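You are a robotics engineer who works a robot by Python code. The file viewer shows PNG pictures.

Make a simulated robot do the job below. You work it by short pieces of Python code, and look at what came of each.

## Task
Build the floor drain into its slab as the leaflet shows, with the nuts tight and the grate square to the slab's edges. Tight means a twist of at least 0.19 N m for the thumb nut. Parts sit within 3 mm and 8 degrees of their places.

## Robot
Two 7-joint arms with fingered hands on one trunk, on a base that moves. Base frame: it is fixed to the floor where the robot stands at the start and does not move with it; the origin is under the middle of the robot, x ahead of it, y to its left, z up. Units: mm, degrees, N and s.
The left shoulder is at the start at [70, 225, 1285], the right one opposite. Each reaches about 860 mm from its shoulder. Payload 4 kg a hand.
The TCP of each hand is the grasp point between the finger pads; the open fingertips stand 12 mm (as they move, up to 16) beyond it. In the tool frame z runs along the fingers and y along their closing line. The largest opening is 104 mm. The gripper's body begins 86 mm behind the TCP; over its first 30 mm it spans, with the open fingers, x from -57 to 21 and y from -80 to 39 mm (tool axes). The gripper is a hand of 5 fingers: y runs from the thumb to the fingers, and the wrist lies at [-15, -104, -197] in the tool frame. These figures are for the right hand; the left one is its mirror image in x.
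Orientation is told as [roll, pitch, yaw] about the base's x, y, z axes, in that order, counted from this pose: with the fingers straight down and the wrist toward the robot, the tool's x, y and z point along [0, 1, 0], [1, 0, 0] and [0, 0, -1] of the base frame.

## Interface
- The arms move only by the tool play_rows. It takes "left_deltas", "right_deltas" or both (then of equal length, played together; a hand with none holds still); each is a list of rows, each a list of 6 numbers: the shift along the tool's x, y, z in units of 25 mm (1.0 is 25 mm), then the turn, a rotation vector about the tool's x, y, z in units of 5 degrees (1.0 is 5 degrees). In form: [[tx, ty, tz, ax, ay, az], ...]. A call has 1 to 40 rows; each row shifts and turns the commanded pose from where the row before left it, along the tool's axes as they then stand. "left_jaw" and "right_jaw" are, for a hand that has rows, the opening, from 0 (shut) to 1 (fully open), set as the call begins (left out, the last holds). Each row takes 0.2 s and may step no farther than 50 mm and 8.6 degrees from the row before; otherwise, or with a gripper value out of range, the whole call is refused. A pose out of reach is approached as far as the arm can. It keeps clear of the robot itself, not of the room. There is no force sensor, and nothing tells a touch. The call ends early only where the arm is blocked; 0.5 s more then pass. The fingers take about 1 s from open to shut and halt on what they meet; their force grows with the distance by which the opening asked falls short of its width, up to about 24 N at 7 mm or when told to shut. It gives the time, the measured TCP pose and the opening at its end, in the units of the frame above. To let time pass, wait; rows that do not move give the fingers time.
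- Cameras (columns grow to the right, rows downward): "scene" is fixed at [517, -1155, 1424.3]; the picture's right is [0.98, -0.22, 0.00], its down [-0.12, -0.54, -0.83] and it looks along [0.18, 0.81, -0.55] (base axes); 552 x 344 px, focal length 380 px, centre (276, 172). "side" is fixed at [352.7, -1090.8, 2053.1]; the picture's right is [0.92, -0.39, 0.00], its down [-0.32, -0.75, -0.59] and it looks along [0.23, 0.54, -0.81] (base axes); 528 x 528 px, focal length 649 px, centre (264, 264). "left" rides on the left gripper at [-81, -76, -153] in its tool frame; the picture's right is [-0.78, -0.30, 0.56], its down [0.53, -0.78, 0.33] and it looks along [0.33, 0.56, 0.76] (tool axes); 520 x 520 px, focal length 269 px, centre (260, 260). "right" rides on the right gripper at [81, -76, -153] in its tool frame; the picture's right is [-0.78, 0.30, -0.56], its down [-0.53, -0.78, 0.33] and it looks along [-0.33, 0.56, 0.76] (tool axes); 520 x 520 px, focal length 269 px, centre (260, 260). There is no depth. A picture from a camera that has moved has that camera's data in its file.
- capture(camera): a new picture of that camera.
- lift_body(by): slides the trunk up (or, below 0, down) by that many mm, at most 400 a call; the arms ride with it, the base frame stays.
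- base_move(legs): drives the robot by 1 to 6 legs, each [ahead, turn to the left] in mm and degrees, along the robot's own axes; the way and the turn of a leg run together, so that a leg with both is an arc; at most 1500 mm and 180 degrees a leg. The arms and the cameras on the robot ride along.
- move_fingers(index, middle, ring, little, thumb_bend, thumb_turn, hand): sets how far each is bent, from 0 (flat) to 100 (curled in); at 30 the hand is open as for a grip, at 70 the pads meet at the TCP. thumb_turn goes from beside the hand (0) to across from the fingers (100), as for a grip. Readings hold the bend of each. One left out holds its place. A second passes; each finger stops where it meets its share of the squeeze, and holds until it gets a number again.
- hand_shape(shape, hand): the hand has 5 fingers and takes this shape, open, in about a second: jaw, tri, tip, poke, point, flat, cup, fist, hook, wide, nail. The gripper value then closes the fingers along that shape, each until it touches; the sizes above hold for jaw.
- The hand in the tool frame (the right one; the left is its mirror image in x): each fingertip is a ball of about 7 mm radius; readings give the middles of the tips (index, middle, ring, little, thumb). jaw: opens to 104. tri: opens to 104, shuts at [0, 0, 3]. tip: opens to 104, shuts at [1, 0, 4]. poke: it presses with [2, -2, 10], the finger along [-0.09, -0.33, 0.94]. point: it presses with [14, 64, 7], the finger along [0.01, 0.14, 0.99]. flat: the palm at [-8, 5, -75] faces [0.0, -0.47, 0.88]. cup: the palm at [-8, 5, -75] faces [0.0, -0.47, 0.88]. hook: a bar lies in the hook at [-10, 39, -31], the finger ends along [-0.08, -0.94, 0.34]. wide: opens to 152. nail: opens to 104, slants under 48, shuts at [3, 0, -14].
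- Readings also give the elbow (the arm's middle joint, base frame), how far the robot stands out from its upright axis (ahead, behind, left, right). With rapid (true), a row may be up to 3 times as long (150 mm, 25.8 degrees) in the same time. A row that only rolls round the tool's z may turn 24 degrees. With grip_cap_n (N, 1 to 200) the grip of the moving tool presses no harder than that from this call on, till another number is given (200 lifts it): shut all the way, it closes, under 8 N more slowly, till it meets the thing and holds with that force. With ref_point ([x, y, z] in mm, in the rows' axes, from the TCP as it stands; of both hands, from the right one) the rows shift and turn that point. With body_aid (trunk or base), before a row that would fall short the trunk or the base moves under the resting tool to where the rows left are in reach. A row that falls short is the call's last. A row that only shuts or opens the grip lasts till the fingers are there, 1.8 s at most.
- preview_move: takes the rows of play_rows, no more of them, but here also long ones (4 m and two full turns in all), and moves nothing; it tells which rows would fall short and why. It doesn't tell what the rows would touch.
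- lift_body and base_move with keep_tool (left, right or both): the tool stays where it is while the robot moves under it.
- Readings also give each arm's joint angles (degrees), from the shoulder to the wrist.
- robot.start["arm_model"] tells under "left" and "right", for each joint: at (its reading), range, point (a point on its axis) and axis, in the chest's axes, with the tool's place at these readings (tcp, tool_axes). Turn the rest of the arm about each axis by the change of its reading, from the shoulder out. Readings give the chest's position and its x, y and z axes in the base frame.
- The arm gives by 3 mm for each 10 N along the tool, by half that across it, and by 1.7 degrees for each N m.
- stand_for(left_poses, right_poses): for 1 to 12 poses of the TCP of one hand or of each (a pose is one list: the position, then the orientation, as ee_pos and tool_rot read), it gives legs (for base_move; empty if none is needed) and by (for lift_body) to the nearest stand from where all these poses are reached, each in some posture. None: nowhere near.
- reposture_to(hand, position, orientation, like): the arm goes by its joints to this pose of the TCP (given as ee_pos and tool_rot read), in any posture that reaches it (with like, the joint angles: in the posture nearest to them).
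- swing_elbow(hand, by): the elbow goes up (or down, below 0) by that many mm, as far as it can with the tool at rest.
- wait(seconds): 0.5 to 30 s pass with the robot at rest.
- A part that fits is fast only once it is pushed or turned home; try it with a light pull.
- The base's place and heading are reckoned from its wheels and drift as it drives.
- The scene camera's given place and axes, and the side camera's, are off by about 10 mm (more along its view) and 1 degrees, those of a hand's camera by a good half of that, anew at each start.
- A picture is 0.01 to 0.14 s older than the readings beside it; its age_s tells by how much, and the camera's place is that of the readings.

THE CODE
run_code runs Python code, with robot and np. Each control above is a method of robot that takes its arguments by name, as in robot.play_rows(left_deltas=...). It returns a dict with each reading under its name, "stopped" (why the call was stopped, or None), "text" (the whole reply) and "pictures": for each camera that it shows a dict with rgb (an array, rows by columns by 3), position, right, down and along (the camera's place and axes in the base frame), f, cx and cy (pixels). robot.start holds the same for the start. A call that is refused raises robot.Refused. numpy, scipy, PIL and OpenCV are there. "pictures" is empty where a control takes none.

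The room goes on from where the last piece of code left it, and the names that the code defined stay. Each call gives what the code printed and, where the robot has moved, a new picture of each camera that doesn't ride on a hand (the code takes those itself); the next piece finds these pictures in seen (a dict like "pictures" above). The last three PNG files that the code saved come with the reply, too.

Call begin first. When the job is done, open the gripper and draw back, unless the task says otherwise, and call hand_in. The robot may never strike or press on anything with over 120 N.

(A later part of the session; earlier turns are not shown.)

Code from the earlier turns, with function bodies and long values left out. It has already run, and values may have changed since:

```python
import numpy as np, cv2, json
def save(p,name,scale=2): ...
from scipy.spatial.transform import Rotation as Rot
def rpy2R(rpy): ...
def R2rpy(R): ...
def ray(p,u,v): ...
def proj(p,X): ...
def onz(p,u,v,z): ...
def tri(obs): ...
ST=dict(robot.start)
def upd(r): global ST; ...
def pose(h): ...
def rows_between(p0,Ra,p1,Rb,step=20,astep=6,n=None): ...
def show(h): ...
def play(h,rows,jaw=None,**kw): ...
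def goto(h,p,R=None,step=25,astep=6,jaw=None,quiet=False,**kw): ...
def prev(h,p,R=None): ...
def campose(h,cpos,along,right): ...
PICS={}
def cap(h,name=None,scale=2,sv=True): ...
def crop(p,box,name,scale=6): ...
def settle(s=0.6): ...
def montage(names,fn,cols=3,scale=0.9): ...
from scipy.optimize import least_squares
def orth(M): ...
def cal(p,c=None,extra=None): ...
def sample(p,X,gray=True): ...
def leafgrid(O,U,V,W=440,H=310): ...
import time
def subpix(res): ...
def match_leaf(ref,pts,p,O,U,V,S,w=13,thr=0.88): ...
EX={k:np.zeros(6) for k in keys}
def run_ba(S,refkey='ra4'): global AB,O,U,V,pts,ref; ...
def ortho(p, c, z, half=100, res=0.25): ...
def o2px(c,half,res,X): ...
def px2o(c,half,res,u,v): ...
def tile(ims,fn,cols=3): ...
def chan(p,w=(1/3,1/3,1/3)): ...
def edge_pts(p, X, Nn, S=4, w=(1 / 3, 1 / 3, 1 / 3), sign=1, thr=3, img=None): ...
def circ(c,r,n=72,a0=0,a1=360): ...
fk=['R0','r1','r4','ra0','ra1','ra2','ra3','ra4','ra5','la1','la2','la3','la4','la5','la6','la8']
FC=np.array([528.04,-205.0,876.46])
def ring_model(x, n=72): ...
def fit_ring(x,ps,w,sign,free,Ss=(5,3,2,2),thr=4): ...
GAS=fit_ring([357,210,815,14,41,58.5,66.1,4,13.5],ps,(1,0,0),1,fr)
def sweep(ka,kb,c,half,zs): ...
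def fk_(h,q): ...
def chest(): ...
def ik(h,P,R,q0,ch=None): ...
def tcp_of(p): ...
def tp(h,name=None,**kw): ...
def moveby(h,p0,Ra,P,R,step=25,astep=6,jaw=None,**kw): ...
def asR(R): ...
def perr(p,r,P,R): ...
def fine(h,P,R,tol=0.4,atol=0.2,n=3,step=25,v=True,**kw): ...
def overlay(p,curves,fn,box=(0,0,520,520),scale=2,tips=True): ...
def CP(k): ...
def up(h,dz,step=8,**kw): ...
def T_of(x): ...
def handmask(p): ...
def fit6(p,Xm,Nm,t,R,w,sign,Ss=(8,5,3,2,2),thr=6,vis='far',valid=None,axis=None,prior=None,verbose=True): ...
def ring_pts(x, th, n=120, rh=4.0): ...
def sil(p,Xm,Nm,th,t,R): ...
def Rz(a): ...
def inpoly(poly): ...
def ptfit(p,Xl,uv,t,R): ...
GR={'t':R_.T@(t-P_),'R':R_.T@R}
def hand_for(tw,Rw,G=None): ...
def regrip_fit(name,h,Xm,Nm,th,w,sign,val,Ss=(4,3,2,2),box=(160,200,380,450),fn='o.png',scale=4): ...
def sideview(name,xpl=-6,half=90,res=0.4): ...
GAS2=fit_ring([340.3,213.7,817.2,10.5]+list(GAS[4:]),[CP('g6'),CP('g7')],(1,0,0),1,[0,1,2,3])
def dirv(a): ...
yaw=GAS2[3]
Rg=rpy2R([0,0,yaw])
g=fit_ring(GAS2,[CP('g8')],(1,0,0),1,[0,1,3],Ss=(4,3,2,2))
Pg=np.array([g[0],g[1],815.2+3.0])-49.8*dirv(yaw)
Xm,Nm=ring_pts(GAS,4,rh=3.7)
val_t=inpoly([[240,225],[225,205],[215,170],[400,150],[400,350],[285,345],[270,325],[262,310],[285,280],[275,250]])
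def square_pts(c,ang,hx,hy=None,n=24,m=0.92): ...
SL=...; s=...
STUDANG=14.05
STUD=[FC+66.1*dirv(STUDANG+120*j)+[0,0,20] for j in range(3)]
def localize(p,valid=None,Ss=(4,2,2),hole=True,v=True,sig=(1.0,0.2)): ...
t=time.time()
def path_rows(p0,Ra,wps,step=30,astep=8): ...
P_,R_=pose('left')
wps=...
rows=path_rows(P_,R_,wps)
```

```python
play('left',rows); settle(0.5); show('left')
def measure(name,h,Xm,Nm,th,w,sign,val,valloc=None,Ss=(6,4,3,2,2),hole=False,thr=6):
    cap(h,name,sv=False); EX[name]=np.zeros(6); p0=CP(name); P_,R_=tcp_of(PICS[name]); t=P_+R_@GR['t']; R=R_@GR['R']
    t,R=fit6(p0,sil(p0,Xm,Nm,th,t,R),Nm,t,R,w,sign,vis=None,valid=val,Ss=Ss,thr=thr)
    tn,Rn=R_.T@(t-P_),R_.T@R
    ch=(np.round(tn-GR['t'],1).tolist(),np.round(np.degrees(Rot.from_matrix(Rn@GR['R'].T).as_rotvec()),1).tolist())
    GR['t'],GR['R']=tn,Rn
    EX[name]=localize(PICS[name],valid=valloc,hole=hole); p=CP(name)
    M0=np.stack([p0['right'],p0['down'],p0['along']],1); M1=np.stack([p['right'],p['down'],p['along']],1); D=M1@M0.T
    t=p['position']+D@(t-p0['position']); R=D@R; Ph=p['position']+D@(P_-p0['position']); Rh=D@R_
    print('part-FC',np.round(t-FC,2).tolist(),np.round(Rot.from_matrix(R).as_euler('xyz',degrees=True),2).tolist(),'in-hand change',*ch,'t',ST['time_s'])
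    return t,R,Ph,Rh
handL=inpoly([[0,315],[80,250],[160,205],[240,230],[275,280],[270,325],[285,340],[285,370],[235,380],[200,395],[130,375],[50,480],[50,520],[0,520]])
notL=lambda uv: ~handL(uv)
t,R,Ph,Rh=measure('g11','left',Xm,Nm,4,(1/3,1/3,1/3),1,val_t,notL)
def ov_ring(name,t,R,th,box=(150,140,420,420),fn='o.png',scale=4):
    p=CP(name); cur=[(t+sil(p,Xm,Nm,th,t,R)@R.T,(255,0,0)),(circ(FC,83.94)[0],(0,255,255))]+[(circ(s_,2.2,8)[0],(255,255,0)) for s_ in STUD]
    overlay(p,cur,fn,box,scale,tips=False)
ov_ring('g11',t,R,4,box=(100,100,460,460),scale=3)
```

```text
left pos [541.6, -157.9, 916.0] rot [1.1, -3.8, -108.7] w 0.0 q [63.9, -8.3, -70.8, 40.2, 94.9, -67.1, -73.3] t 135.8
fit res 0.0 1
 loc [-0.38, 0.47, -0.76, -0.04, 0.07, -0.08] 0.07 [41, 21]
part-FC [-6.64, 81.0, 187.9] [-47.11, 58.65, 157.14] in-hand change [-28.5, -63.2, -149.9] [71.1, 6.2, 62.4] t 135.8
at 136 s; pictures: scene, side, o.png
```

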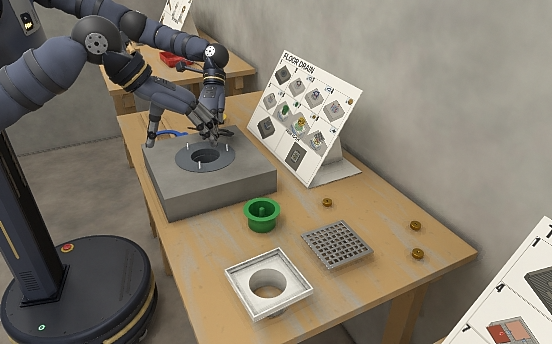

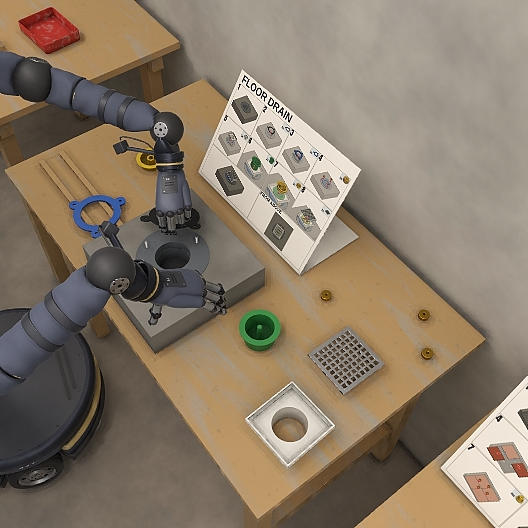

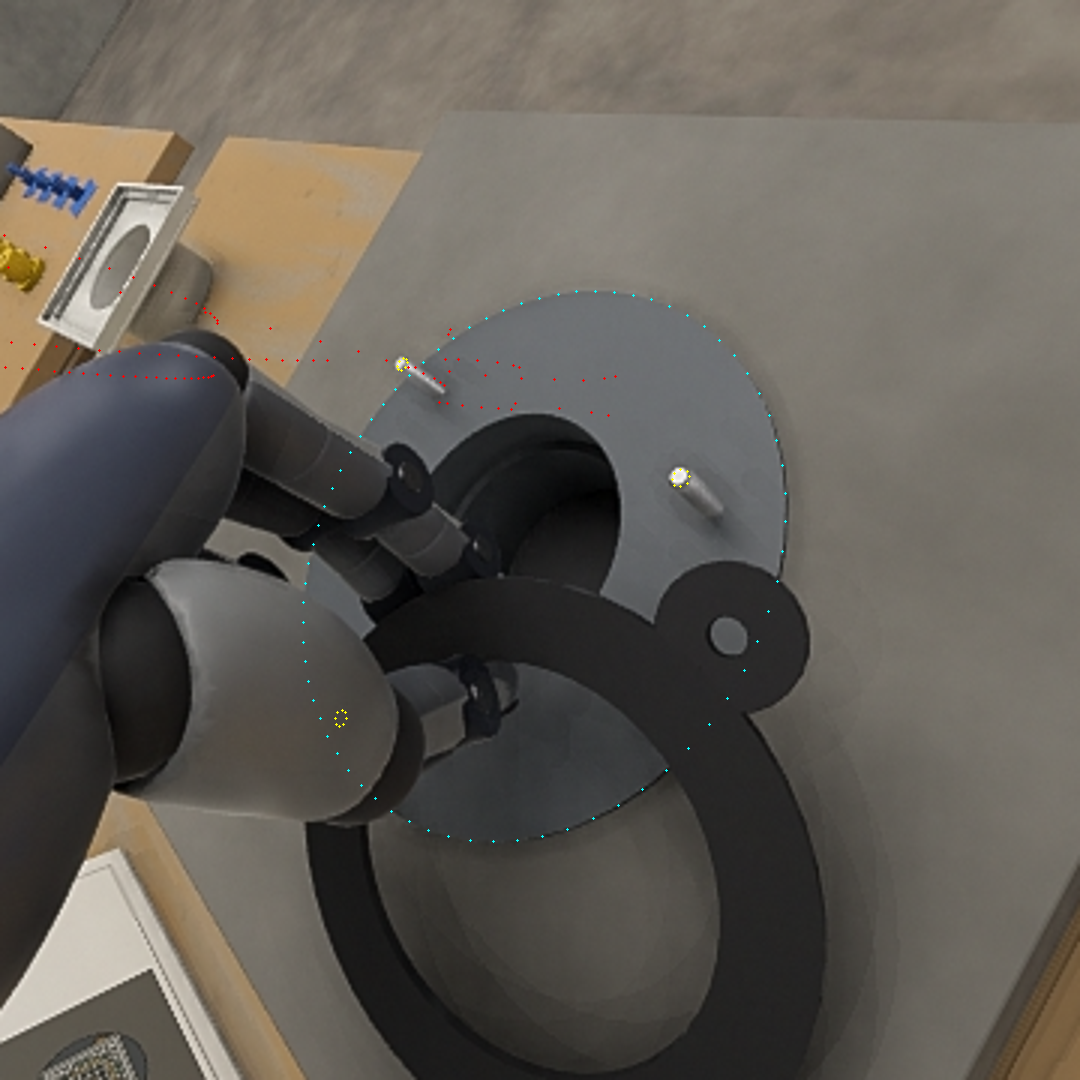

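```python
print(ST['left_fingertips'],ST['left_bend'])
goto('right',[520,-400,1000],[20,-20,30]); settle()
cap('right','v1'); save(PICS['g11'],'g11.png'); crop(seen['side'],(20,120,260,300),'c.png',4)
```

```text
[[-9.2, 6.2, 3.1], [8.7, 3.0, 3.3], [25.4, -5.2, -61.9], [35.8, -6.4, -68.1], [0.3, -8.1, 2.8]] [70.0, 71.0, 100.0, 100.0, 69.0, 100.0]
right pos [518.7, -400.7, 997.3] rot [20.0, -20.0, 29.9] w 103.7 q [10.6, 45.3, 13.6, 83.7, 94.1, -75.7, -40.6] t 137.9
at 139 s; pictures: scene, side, v1.png, g11.png, c.png
```

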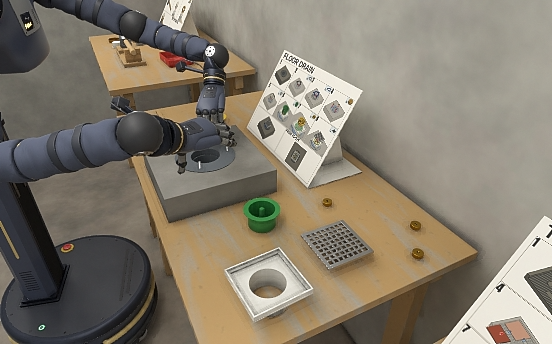

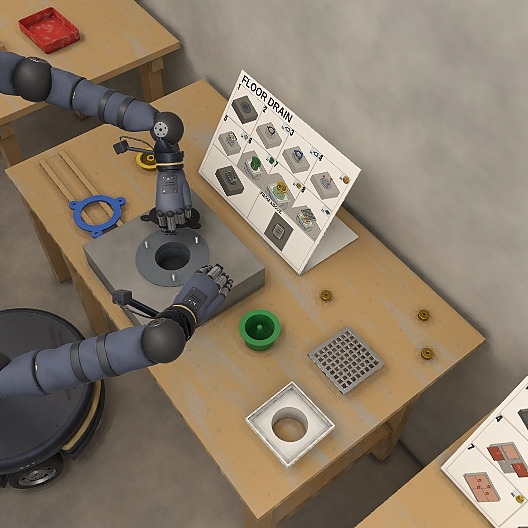

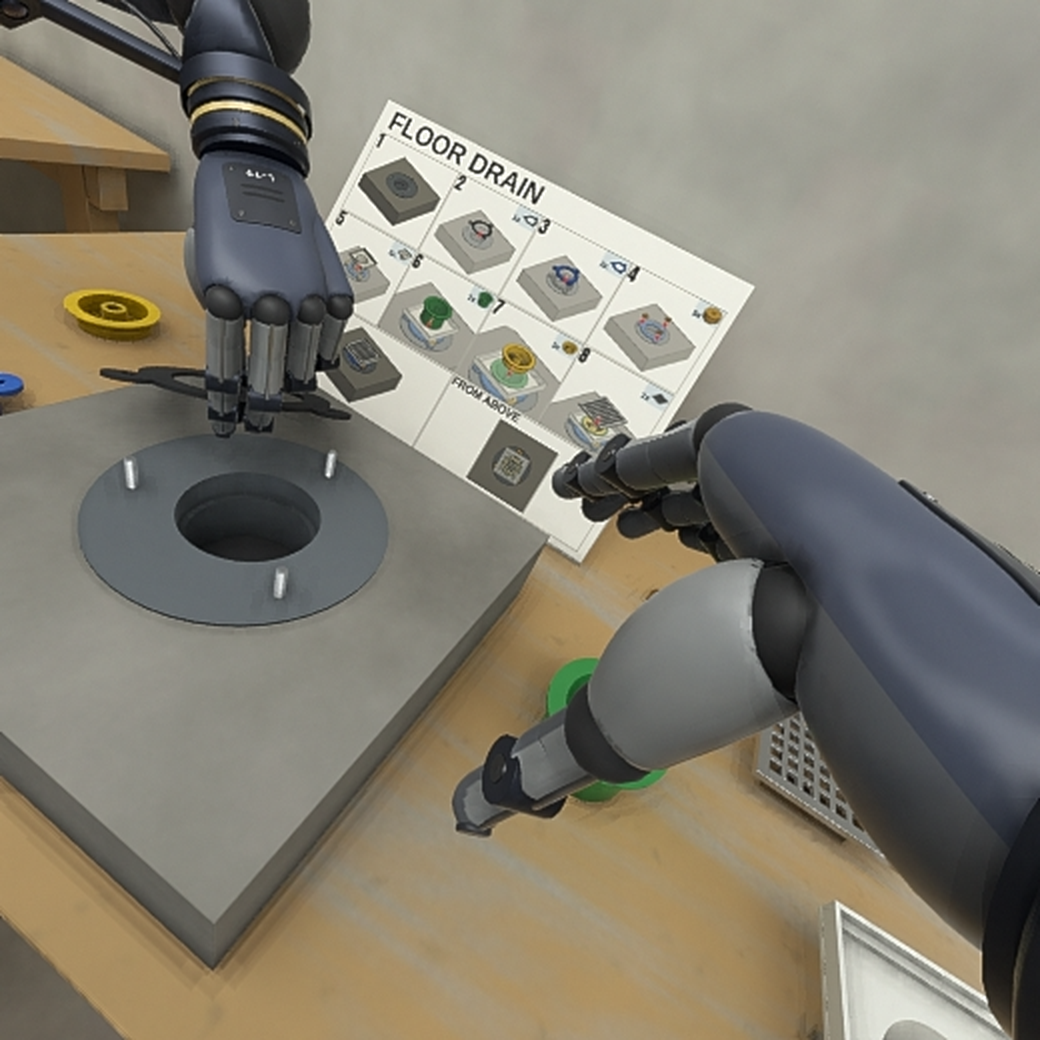

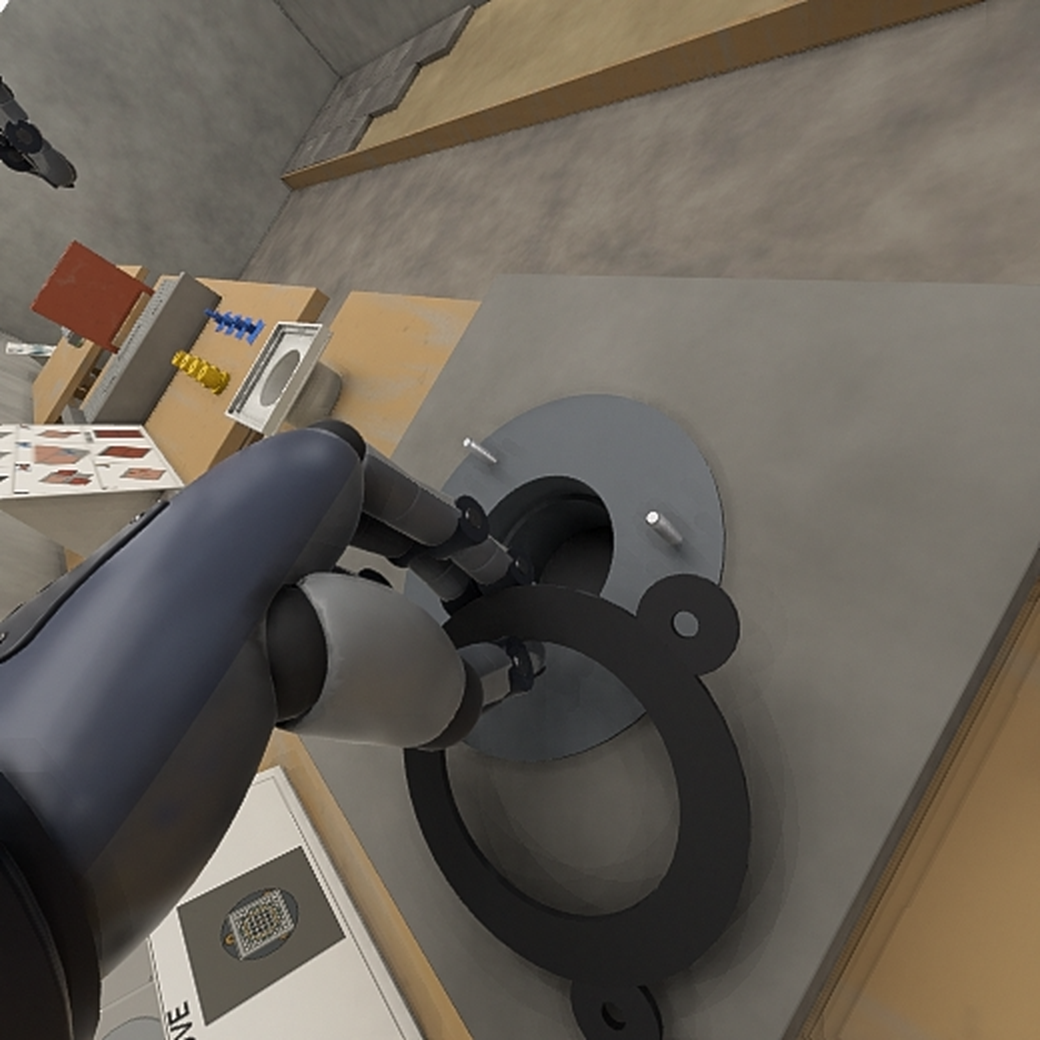

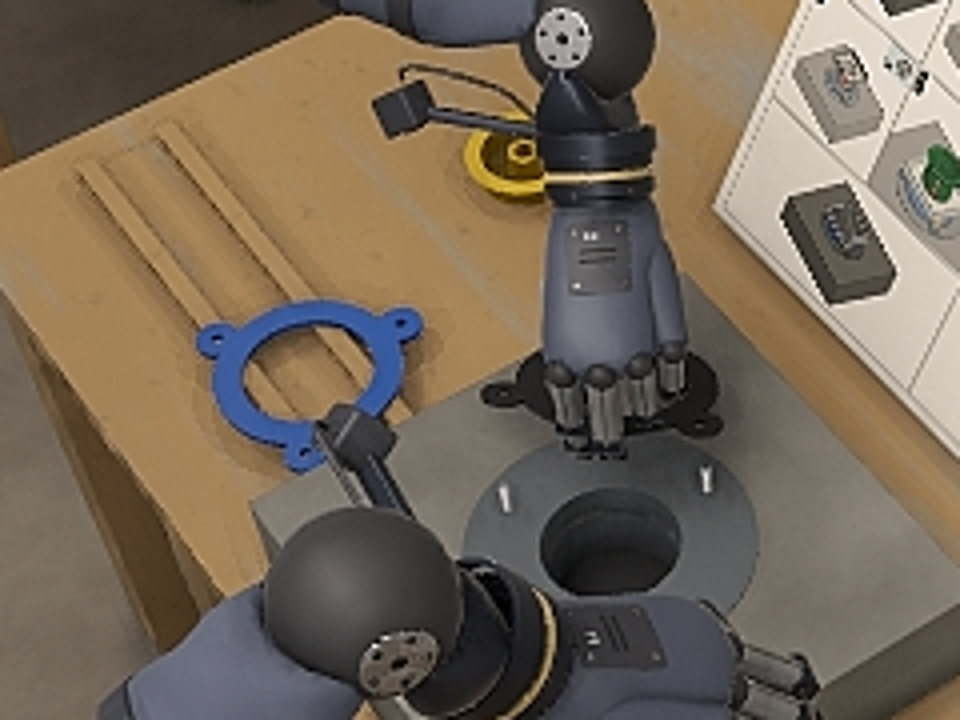

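```python
p=CP('g11'); A=onz(p,613/2,1015/2,881); B=onz(p,686/2,623/2,918); print(A,B)
t0=np.array([535,-108,903.]); 
Rini=Rz(np.degrees(np.arctan2(A[1]+157,A[0]-542)))@Rot.from_euler('y',22,degrees=True).as_matrix()
t,R=ptfit(p,np.array([e_ for e_ in [66.1*dirv(0),66.1*dirv(120)]]),np.array([[613,1015],[686,623]])/2,t0,Rini)
t,R=fit6(p,sil(p,Xm,Nm,4,t,R),Nm,t,R,(1/3,1/3,1/3),1,vis=None,valid=notL,Ss=(10,6,4,3,2),thr=4)
print(t,Rot.from_matrix(R).as_euler('xyz',degrees=True),'ear tip',t+R@[79,0,-4],'wall',t+R@[-50,0,-2],pose('left')[0])
overlay(p,[(t+sil(p,Xm,Nm,4,t,R)@R.T,(255,0,0))],'o.png',(180,260,420,520),4,tips=False)
```

```text
[598.5 -67.8 881. ] [ 499.4 -113.9  918. ]
fit res 0.22 172
[ 564.2 -118.1  909. ] [ 0.8 22.8 56.7] ear tip [603.3 -58.5 874.7] wall [ 538.5 -157.3  926.6] [ 541.8 -158.1  916. ]
at 139 s; pictures: o.png
```

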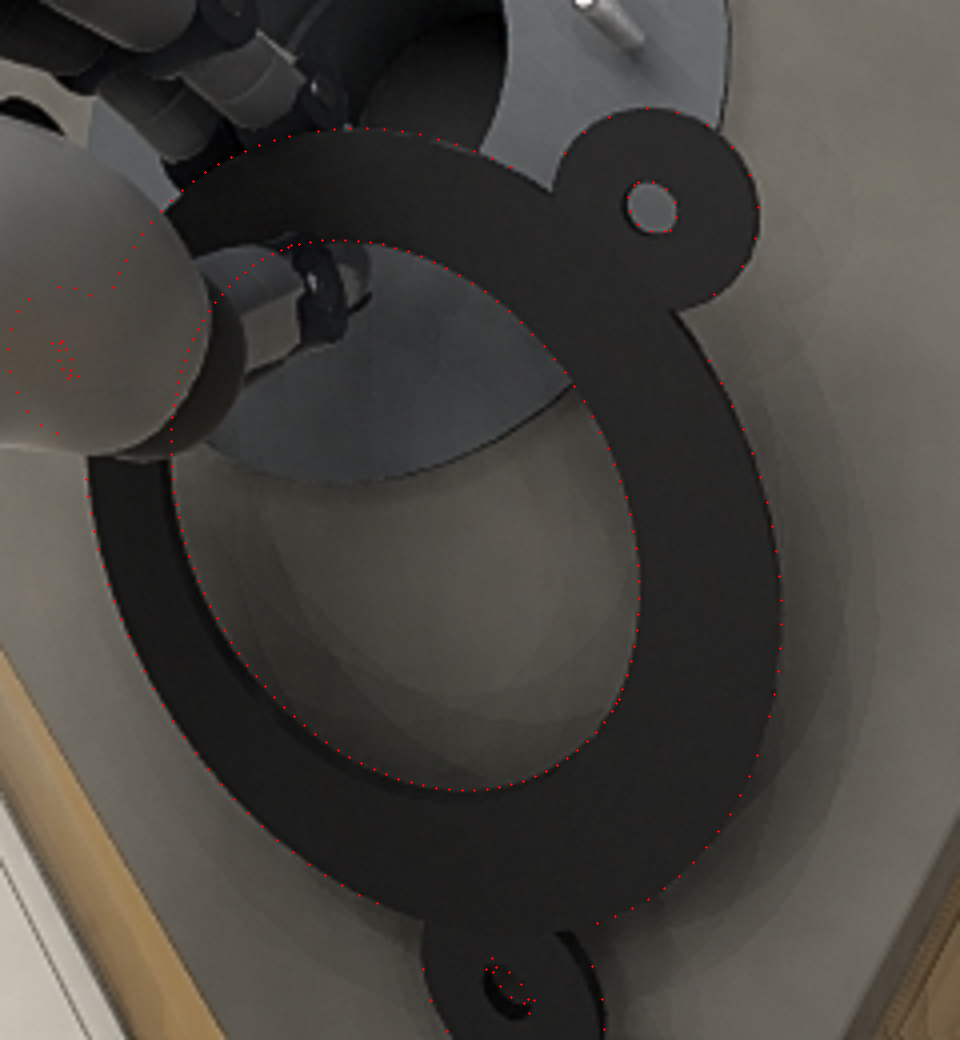

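```python
p=CP('v1'); a=overlay(p,[],None,(40,160,200,240),8,tips=False); b=overlay(p,[(t+sil(p,Xm,Nm,4,t,R)@R.T,(255,0,0))],None,(40,160,200,240),8,tips=False)
tile([a,b],'o.png',1)
q=dict(PICS['g11']); q['rgb']=np.clip(q['rgb'].astype(float)*2.5,0,255).astype(np.uint8); crop(q,(180,270,400,520),'c.png',4.5)
```

```text
at 139 s; pictures: o.png, c.png
```

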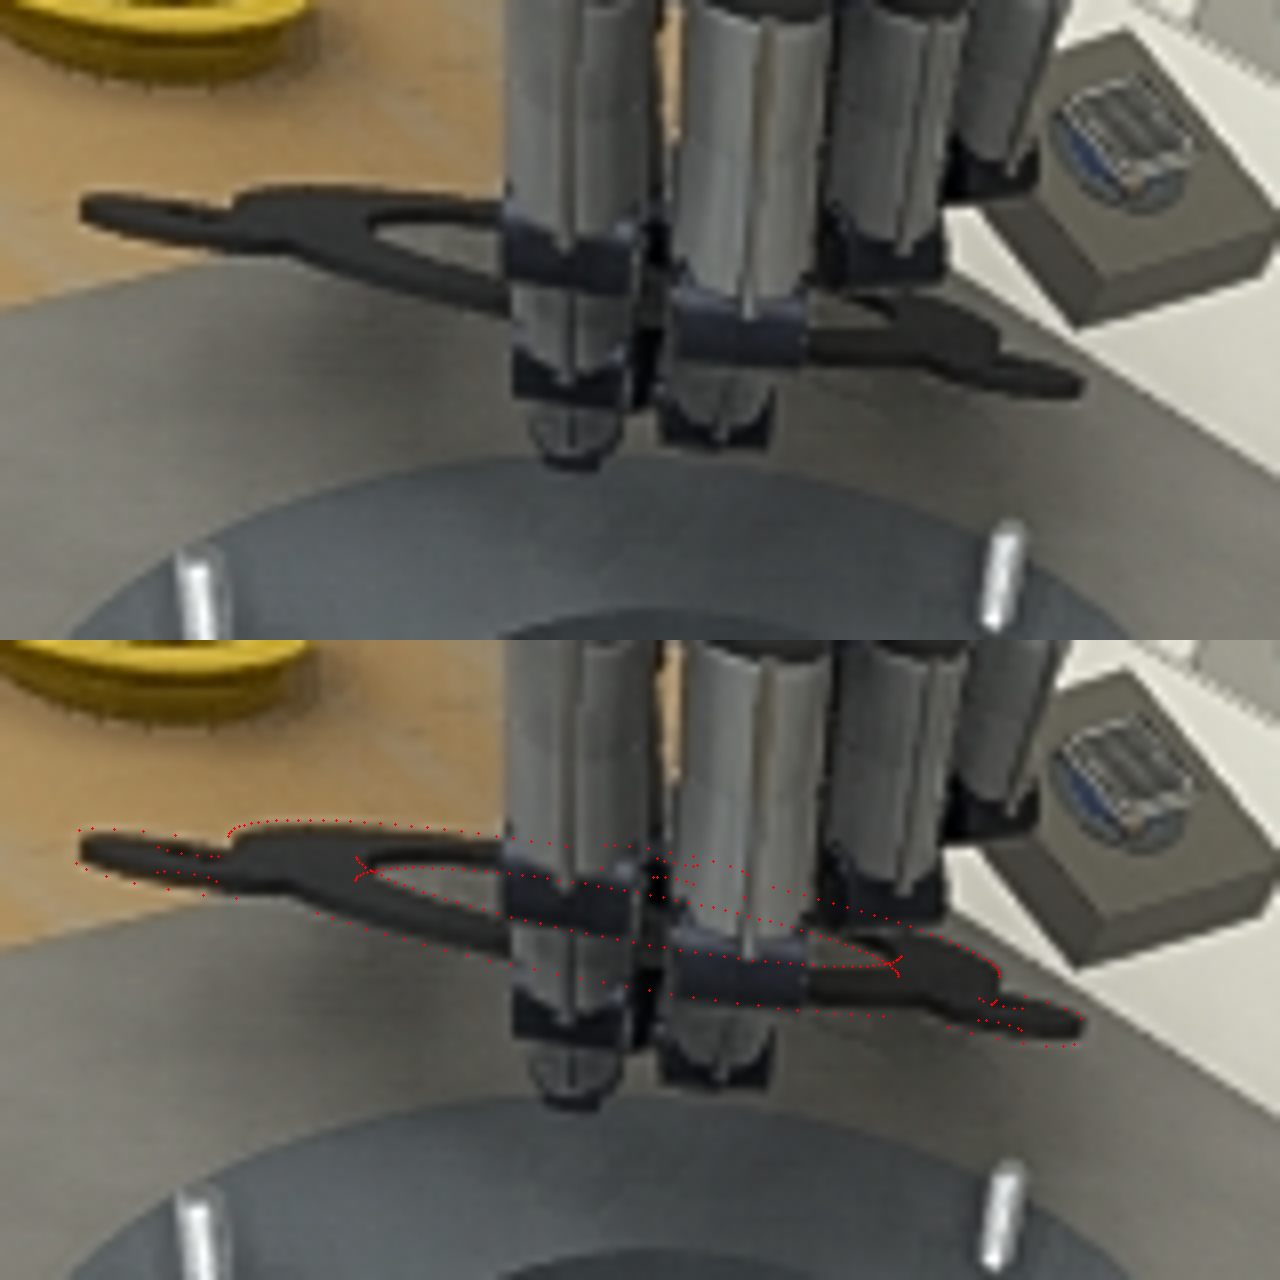

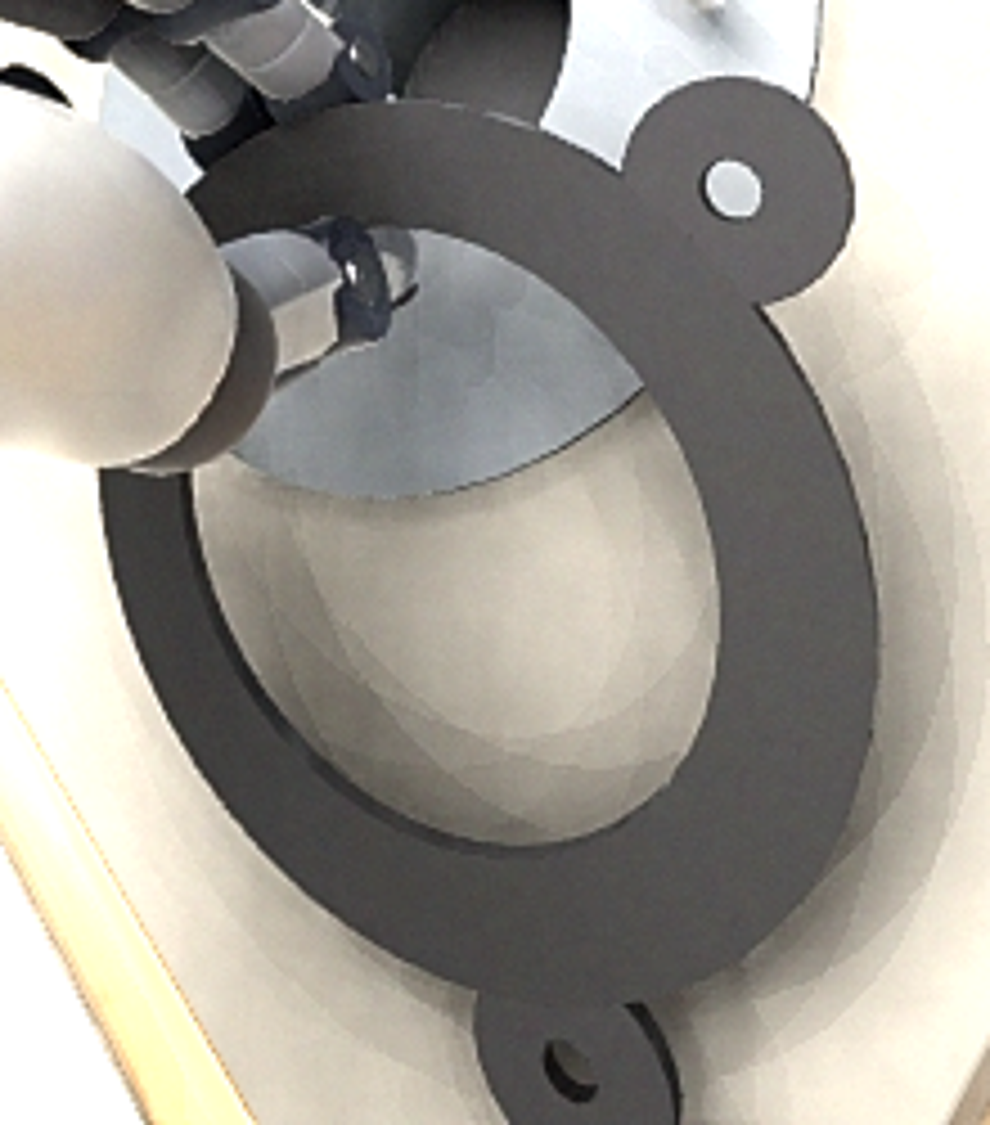

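```python
goto('right',[480,-450,1060],[10,-10,20],quiet=True)
tip=np.array([603.3,-58.5,874.0]); P_,R_=pose('left'); d=dirv(56.7)
wps=[(tip-d*131*np.cos(np.radians(a))+[0,0,131*np.sin(np.radians(a))-10],rpy2R([0,0,-108])) for a in(35,50,65,80)]+[(tip+[-5,-8,140],rpy2R([0,0,-105]))]
rows=path_rows(P_,R_,wps,step=10); play('left',rows); settle(1.0); show('left')
cap('left','h1'); cap('right','h2')
```

```text
left pos [596.5, -67.8, 1015.2] rot [-0.2, 0.0, -104.9] w 0.0 q [78.6, 2.9, -79.0, 45.6, 108.8, -73.8, -68.3] t 144.9
at 145 s; pictures: scene, side, h1.png, h2.png
```

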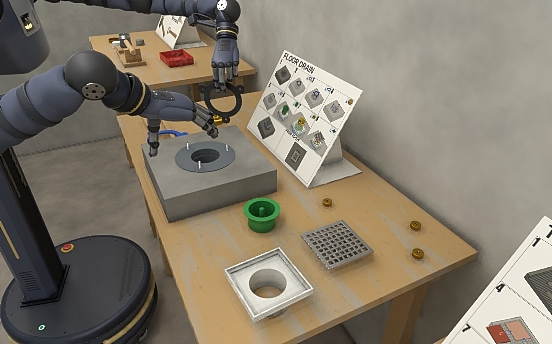

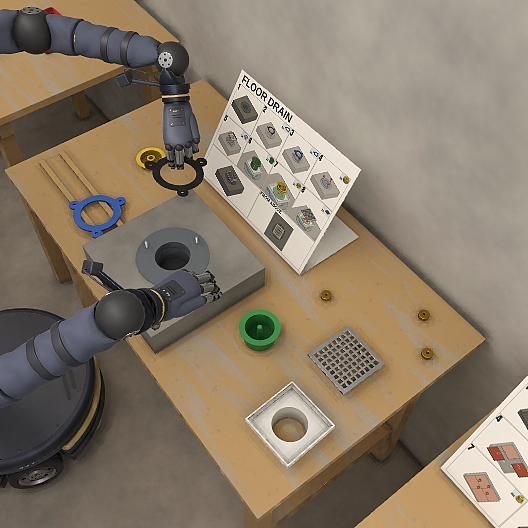

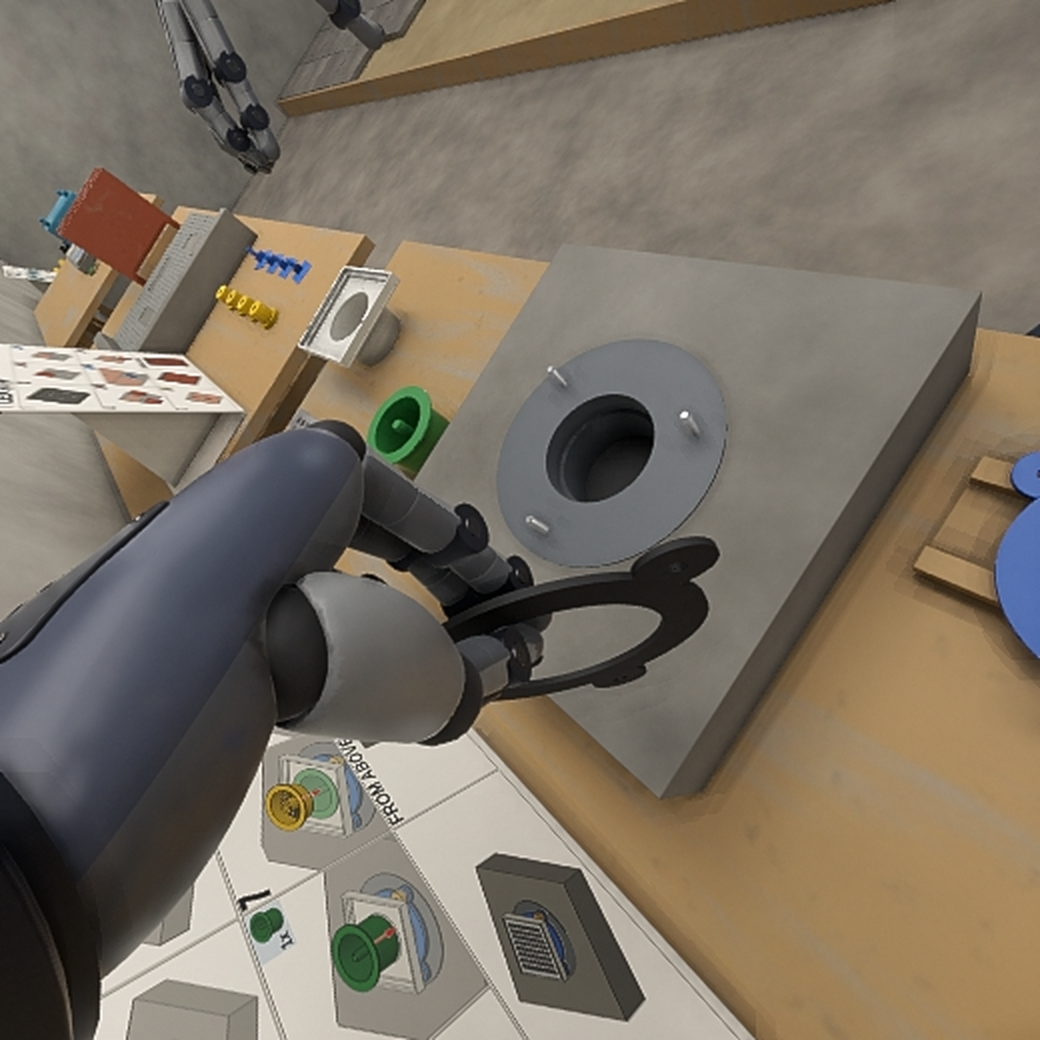

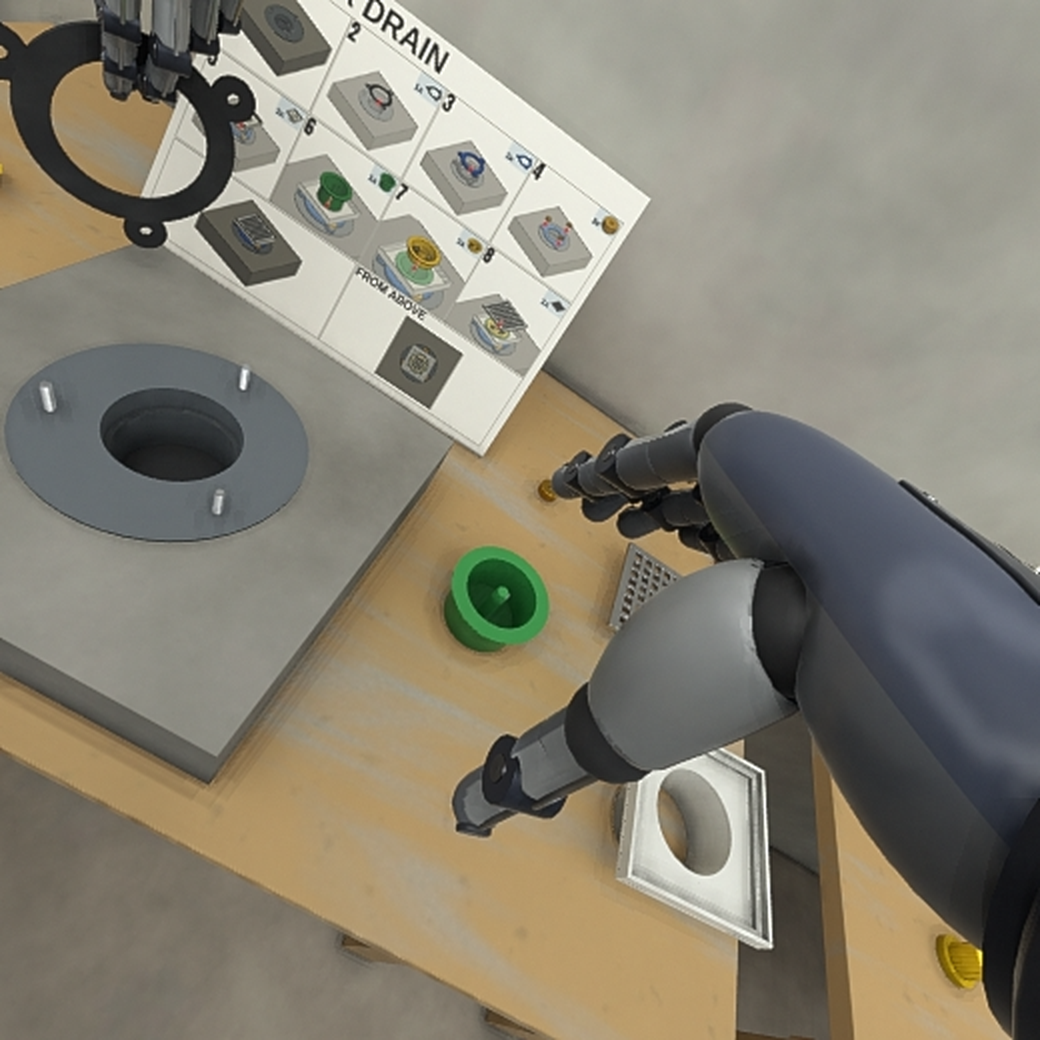

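```python
P_,R_=pose('left')
gc=np.array([356.7,208,0])-10*dirv(14); tipT=gc+79*dirv(14); tipT[2]=800; print(gc,tipT)
wps=[([540,40,1010],rpy2R([0,0,-70])),([470,150,975],rpy2R([0,0,-25])),(tipT+[0,0,135]+4*dirv(14),rpy2R([0,0,14]))]
rows=path_rows(P_,R_,wps,step=15,astep=5); print(robot.preview_move(left_deltas=rows)['text'][:80]); play('left',rows); settle(1.5); show('left')
cap('left','h3')
```

```text
[347.  205.6   0. ] [423.7 224.7 800. ]
every row is in reach
left fingertips at the last pose, as now bent (base frame)
left pos [430.3, 225.8, 933.1] rot [-0.1, -0.1, 14.0] w 0.0 q [57.3, 60.7, -88.2, 132.1, 22.5, -81.6, 93.4] t 151.9
at 152 s; pictures: scene, side, h3.png
```

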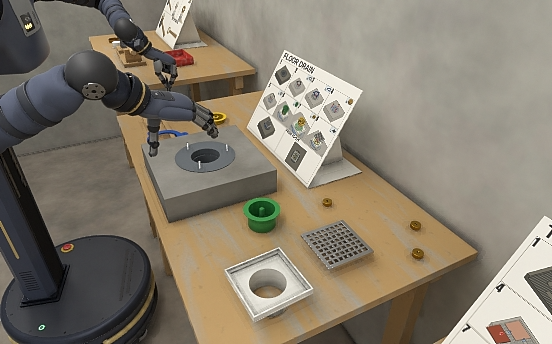

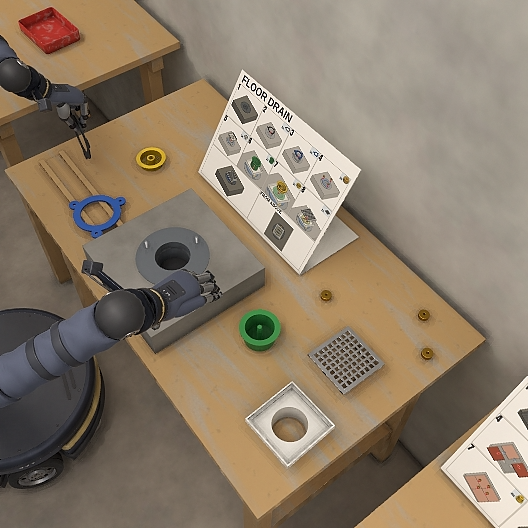

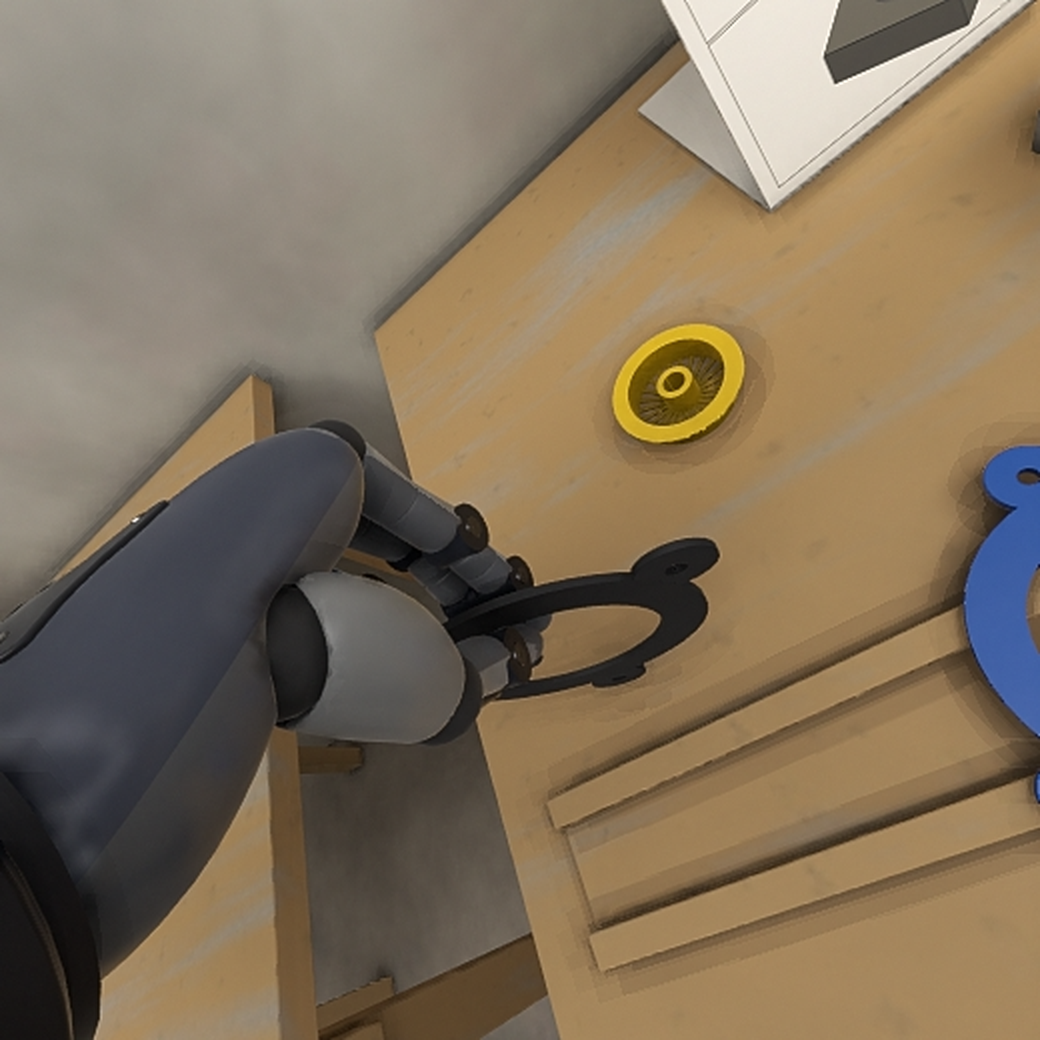

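```python
p=CP('h3'); P_,R_=tcp_of(PICS['h3'])
best=None
for az in(0,-20,20):
    nrm=dirv(14+az); Rini=np.stack([[0,0,-1.],np.cross(nrm,[0,0,-1.]),nrm],1); t0=P_+[0,0,-38]
    sgn=np.sign((Rini[:,1]@R_[:,0]))
    t,R=ptfit(p,np.array([66.1*dirv(0),66.1*dirv(-120*sgn),[-43,0,-2]]),np.array([[619,676],[677,567],[490,620]])/2,t0,Rini)
    t,R=fit6(p,sil(p,Xm,Nm,3.5,t,R),Nm,t,R,(1,0,0),1,vis=None,valid=notL,Ss=(8,5,3,2),thr=8)
    print(t,'down',np.round(R[:,0],2).tolist(),'normal az',np.degrees(np.arctan2(R[1,2],R[0,2])),'tip',t+R@[79,0,-2],'P',P_)
overlay(p,[(t+sil(p,Xm,Nm,3.5,t,R)@R.T,(255,0,0))],'o.png',(200,240,380,380),5,tips=False)
```

```text
fit res 0.05 70
[427.5 227.7 900.6] down [-0.02, 0.08, -1.0] normal az 6.929194198783461 tip [423.8 233.5 821.9] P [428.9 226.  933.1]
fit res 0.05 70
[427.5 227.7 900.6] down [-0.02, 0.08, -1.0] normal az 6.929194719121412 tip [423.8 233.5 821.9] P [428.9 226.  933.1]
fit res 0.05 70
[427.5 227.7 900.6] down [-0.02, 0.08, -1.0] normal az 6.929195006957226 tip [423.8 233.5 821.9] P [428.9 226.  933.1]
at 152 s; pictures: o.png
```

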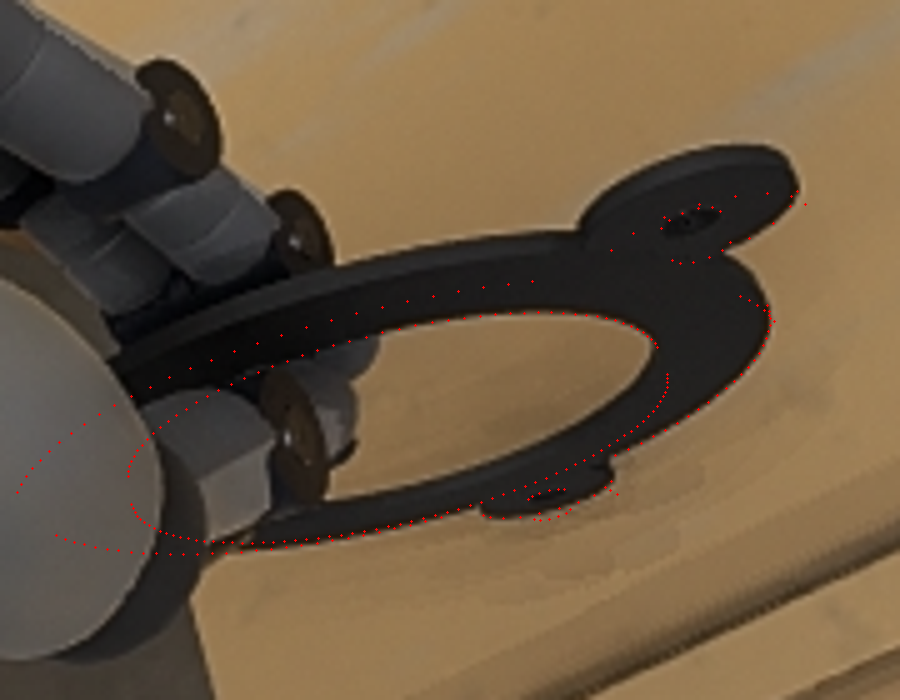

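```python
P_,R_=pose('left'); R14=rpy2R([0,0,14]); base=np.array([tipT[0],tipT[1]-3,0])
wps=[(base-s_*dirv(14)+[0,0,z_],R14) for s_,z_ in((2,913),(22,906),(60,894),(95,868))]
play('left',path_rows(P_,R_,wps,step=8)); settle(0.5); cap('left','h4',sv=False); show('left')
P_,R_=pose('left')
wps=[(base-s_*dirv(14)+[0,0,z_],R14) for s_,z_ in((118,840),(127,822))]
play('left',path_rows(P_,R_,wps,step=7)); settle(0.5); cap('left','h5',sv=False); show('left')
montage(['h4','h5'],'m.png',2,1.4)
```

```text
left pos [330.9, 200.0, 869.3] rot [-0.1, -0.1, 14.0] w 0.0 q [42.2, 56.8, -97.7, 137.2, 0.1, -88.6, 105.5] t 156.2
left pos [298.4, 191.1, 820.5] rot [-0.1, -0.1, 14.1] w 0.0 q [36.3, 53.1, -102.8, 132.0, -9.0, -88.0, 110.8] t 159.0
at 159 s; pictures: scene, side, m.png
```

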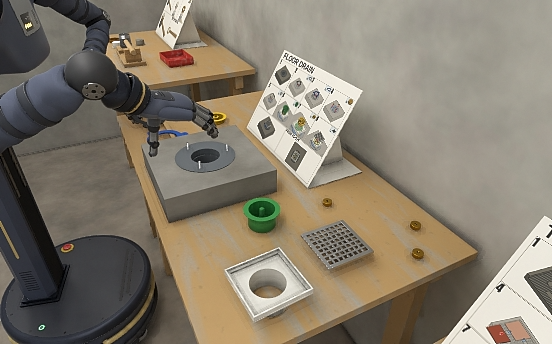

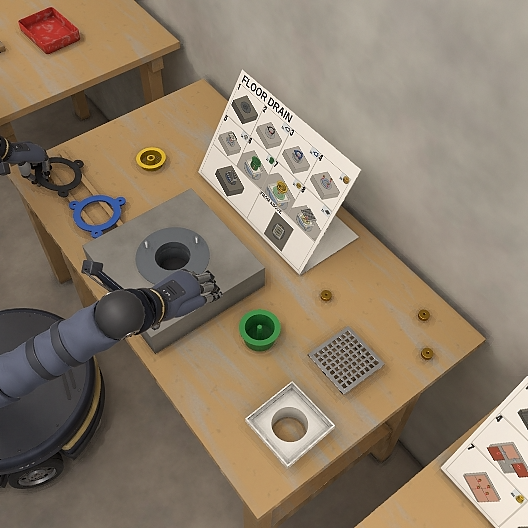

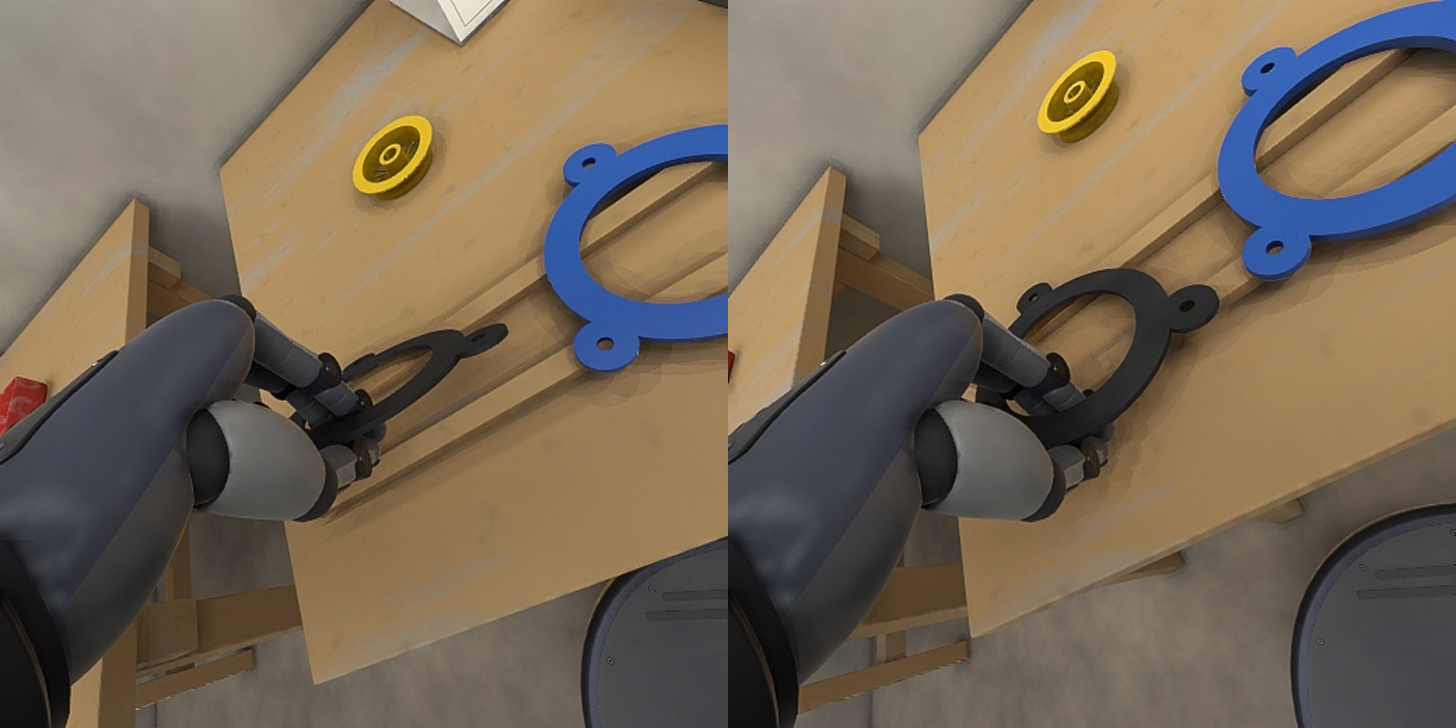

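```python
up('left',-4,4)
play('left',[[0]*6]*5,jaw=0.25); settle(0.5); cap('left','h6',sv=False); print(ST['left_grip_width'])
up('left',30,6); settle(0.5); cap('left','h7',sv=False)
montage(['h6','h7'],'m.png',2,1.4)
```

```text
27.2
at 164 s; pictures: scene, side, m.png
```

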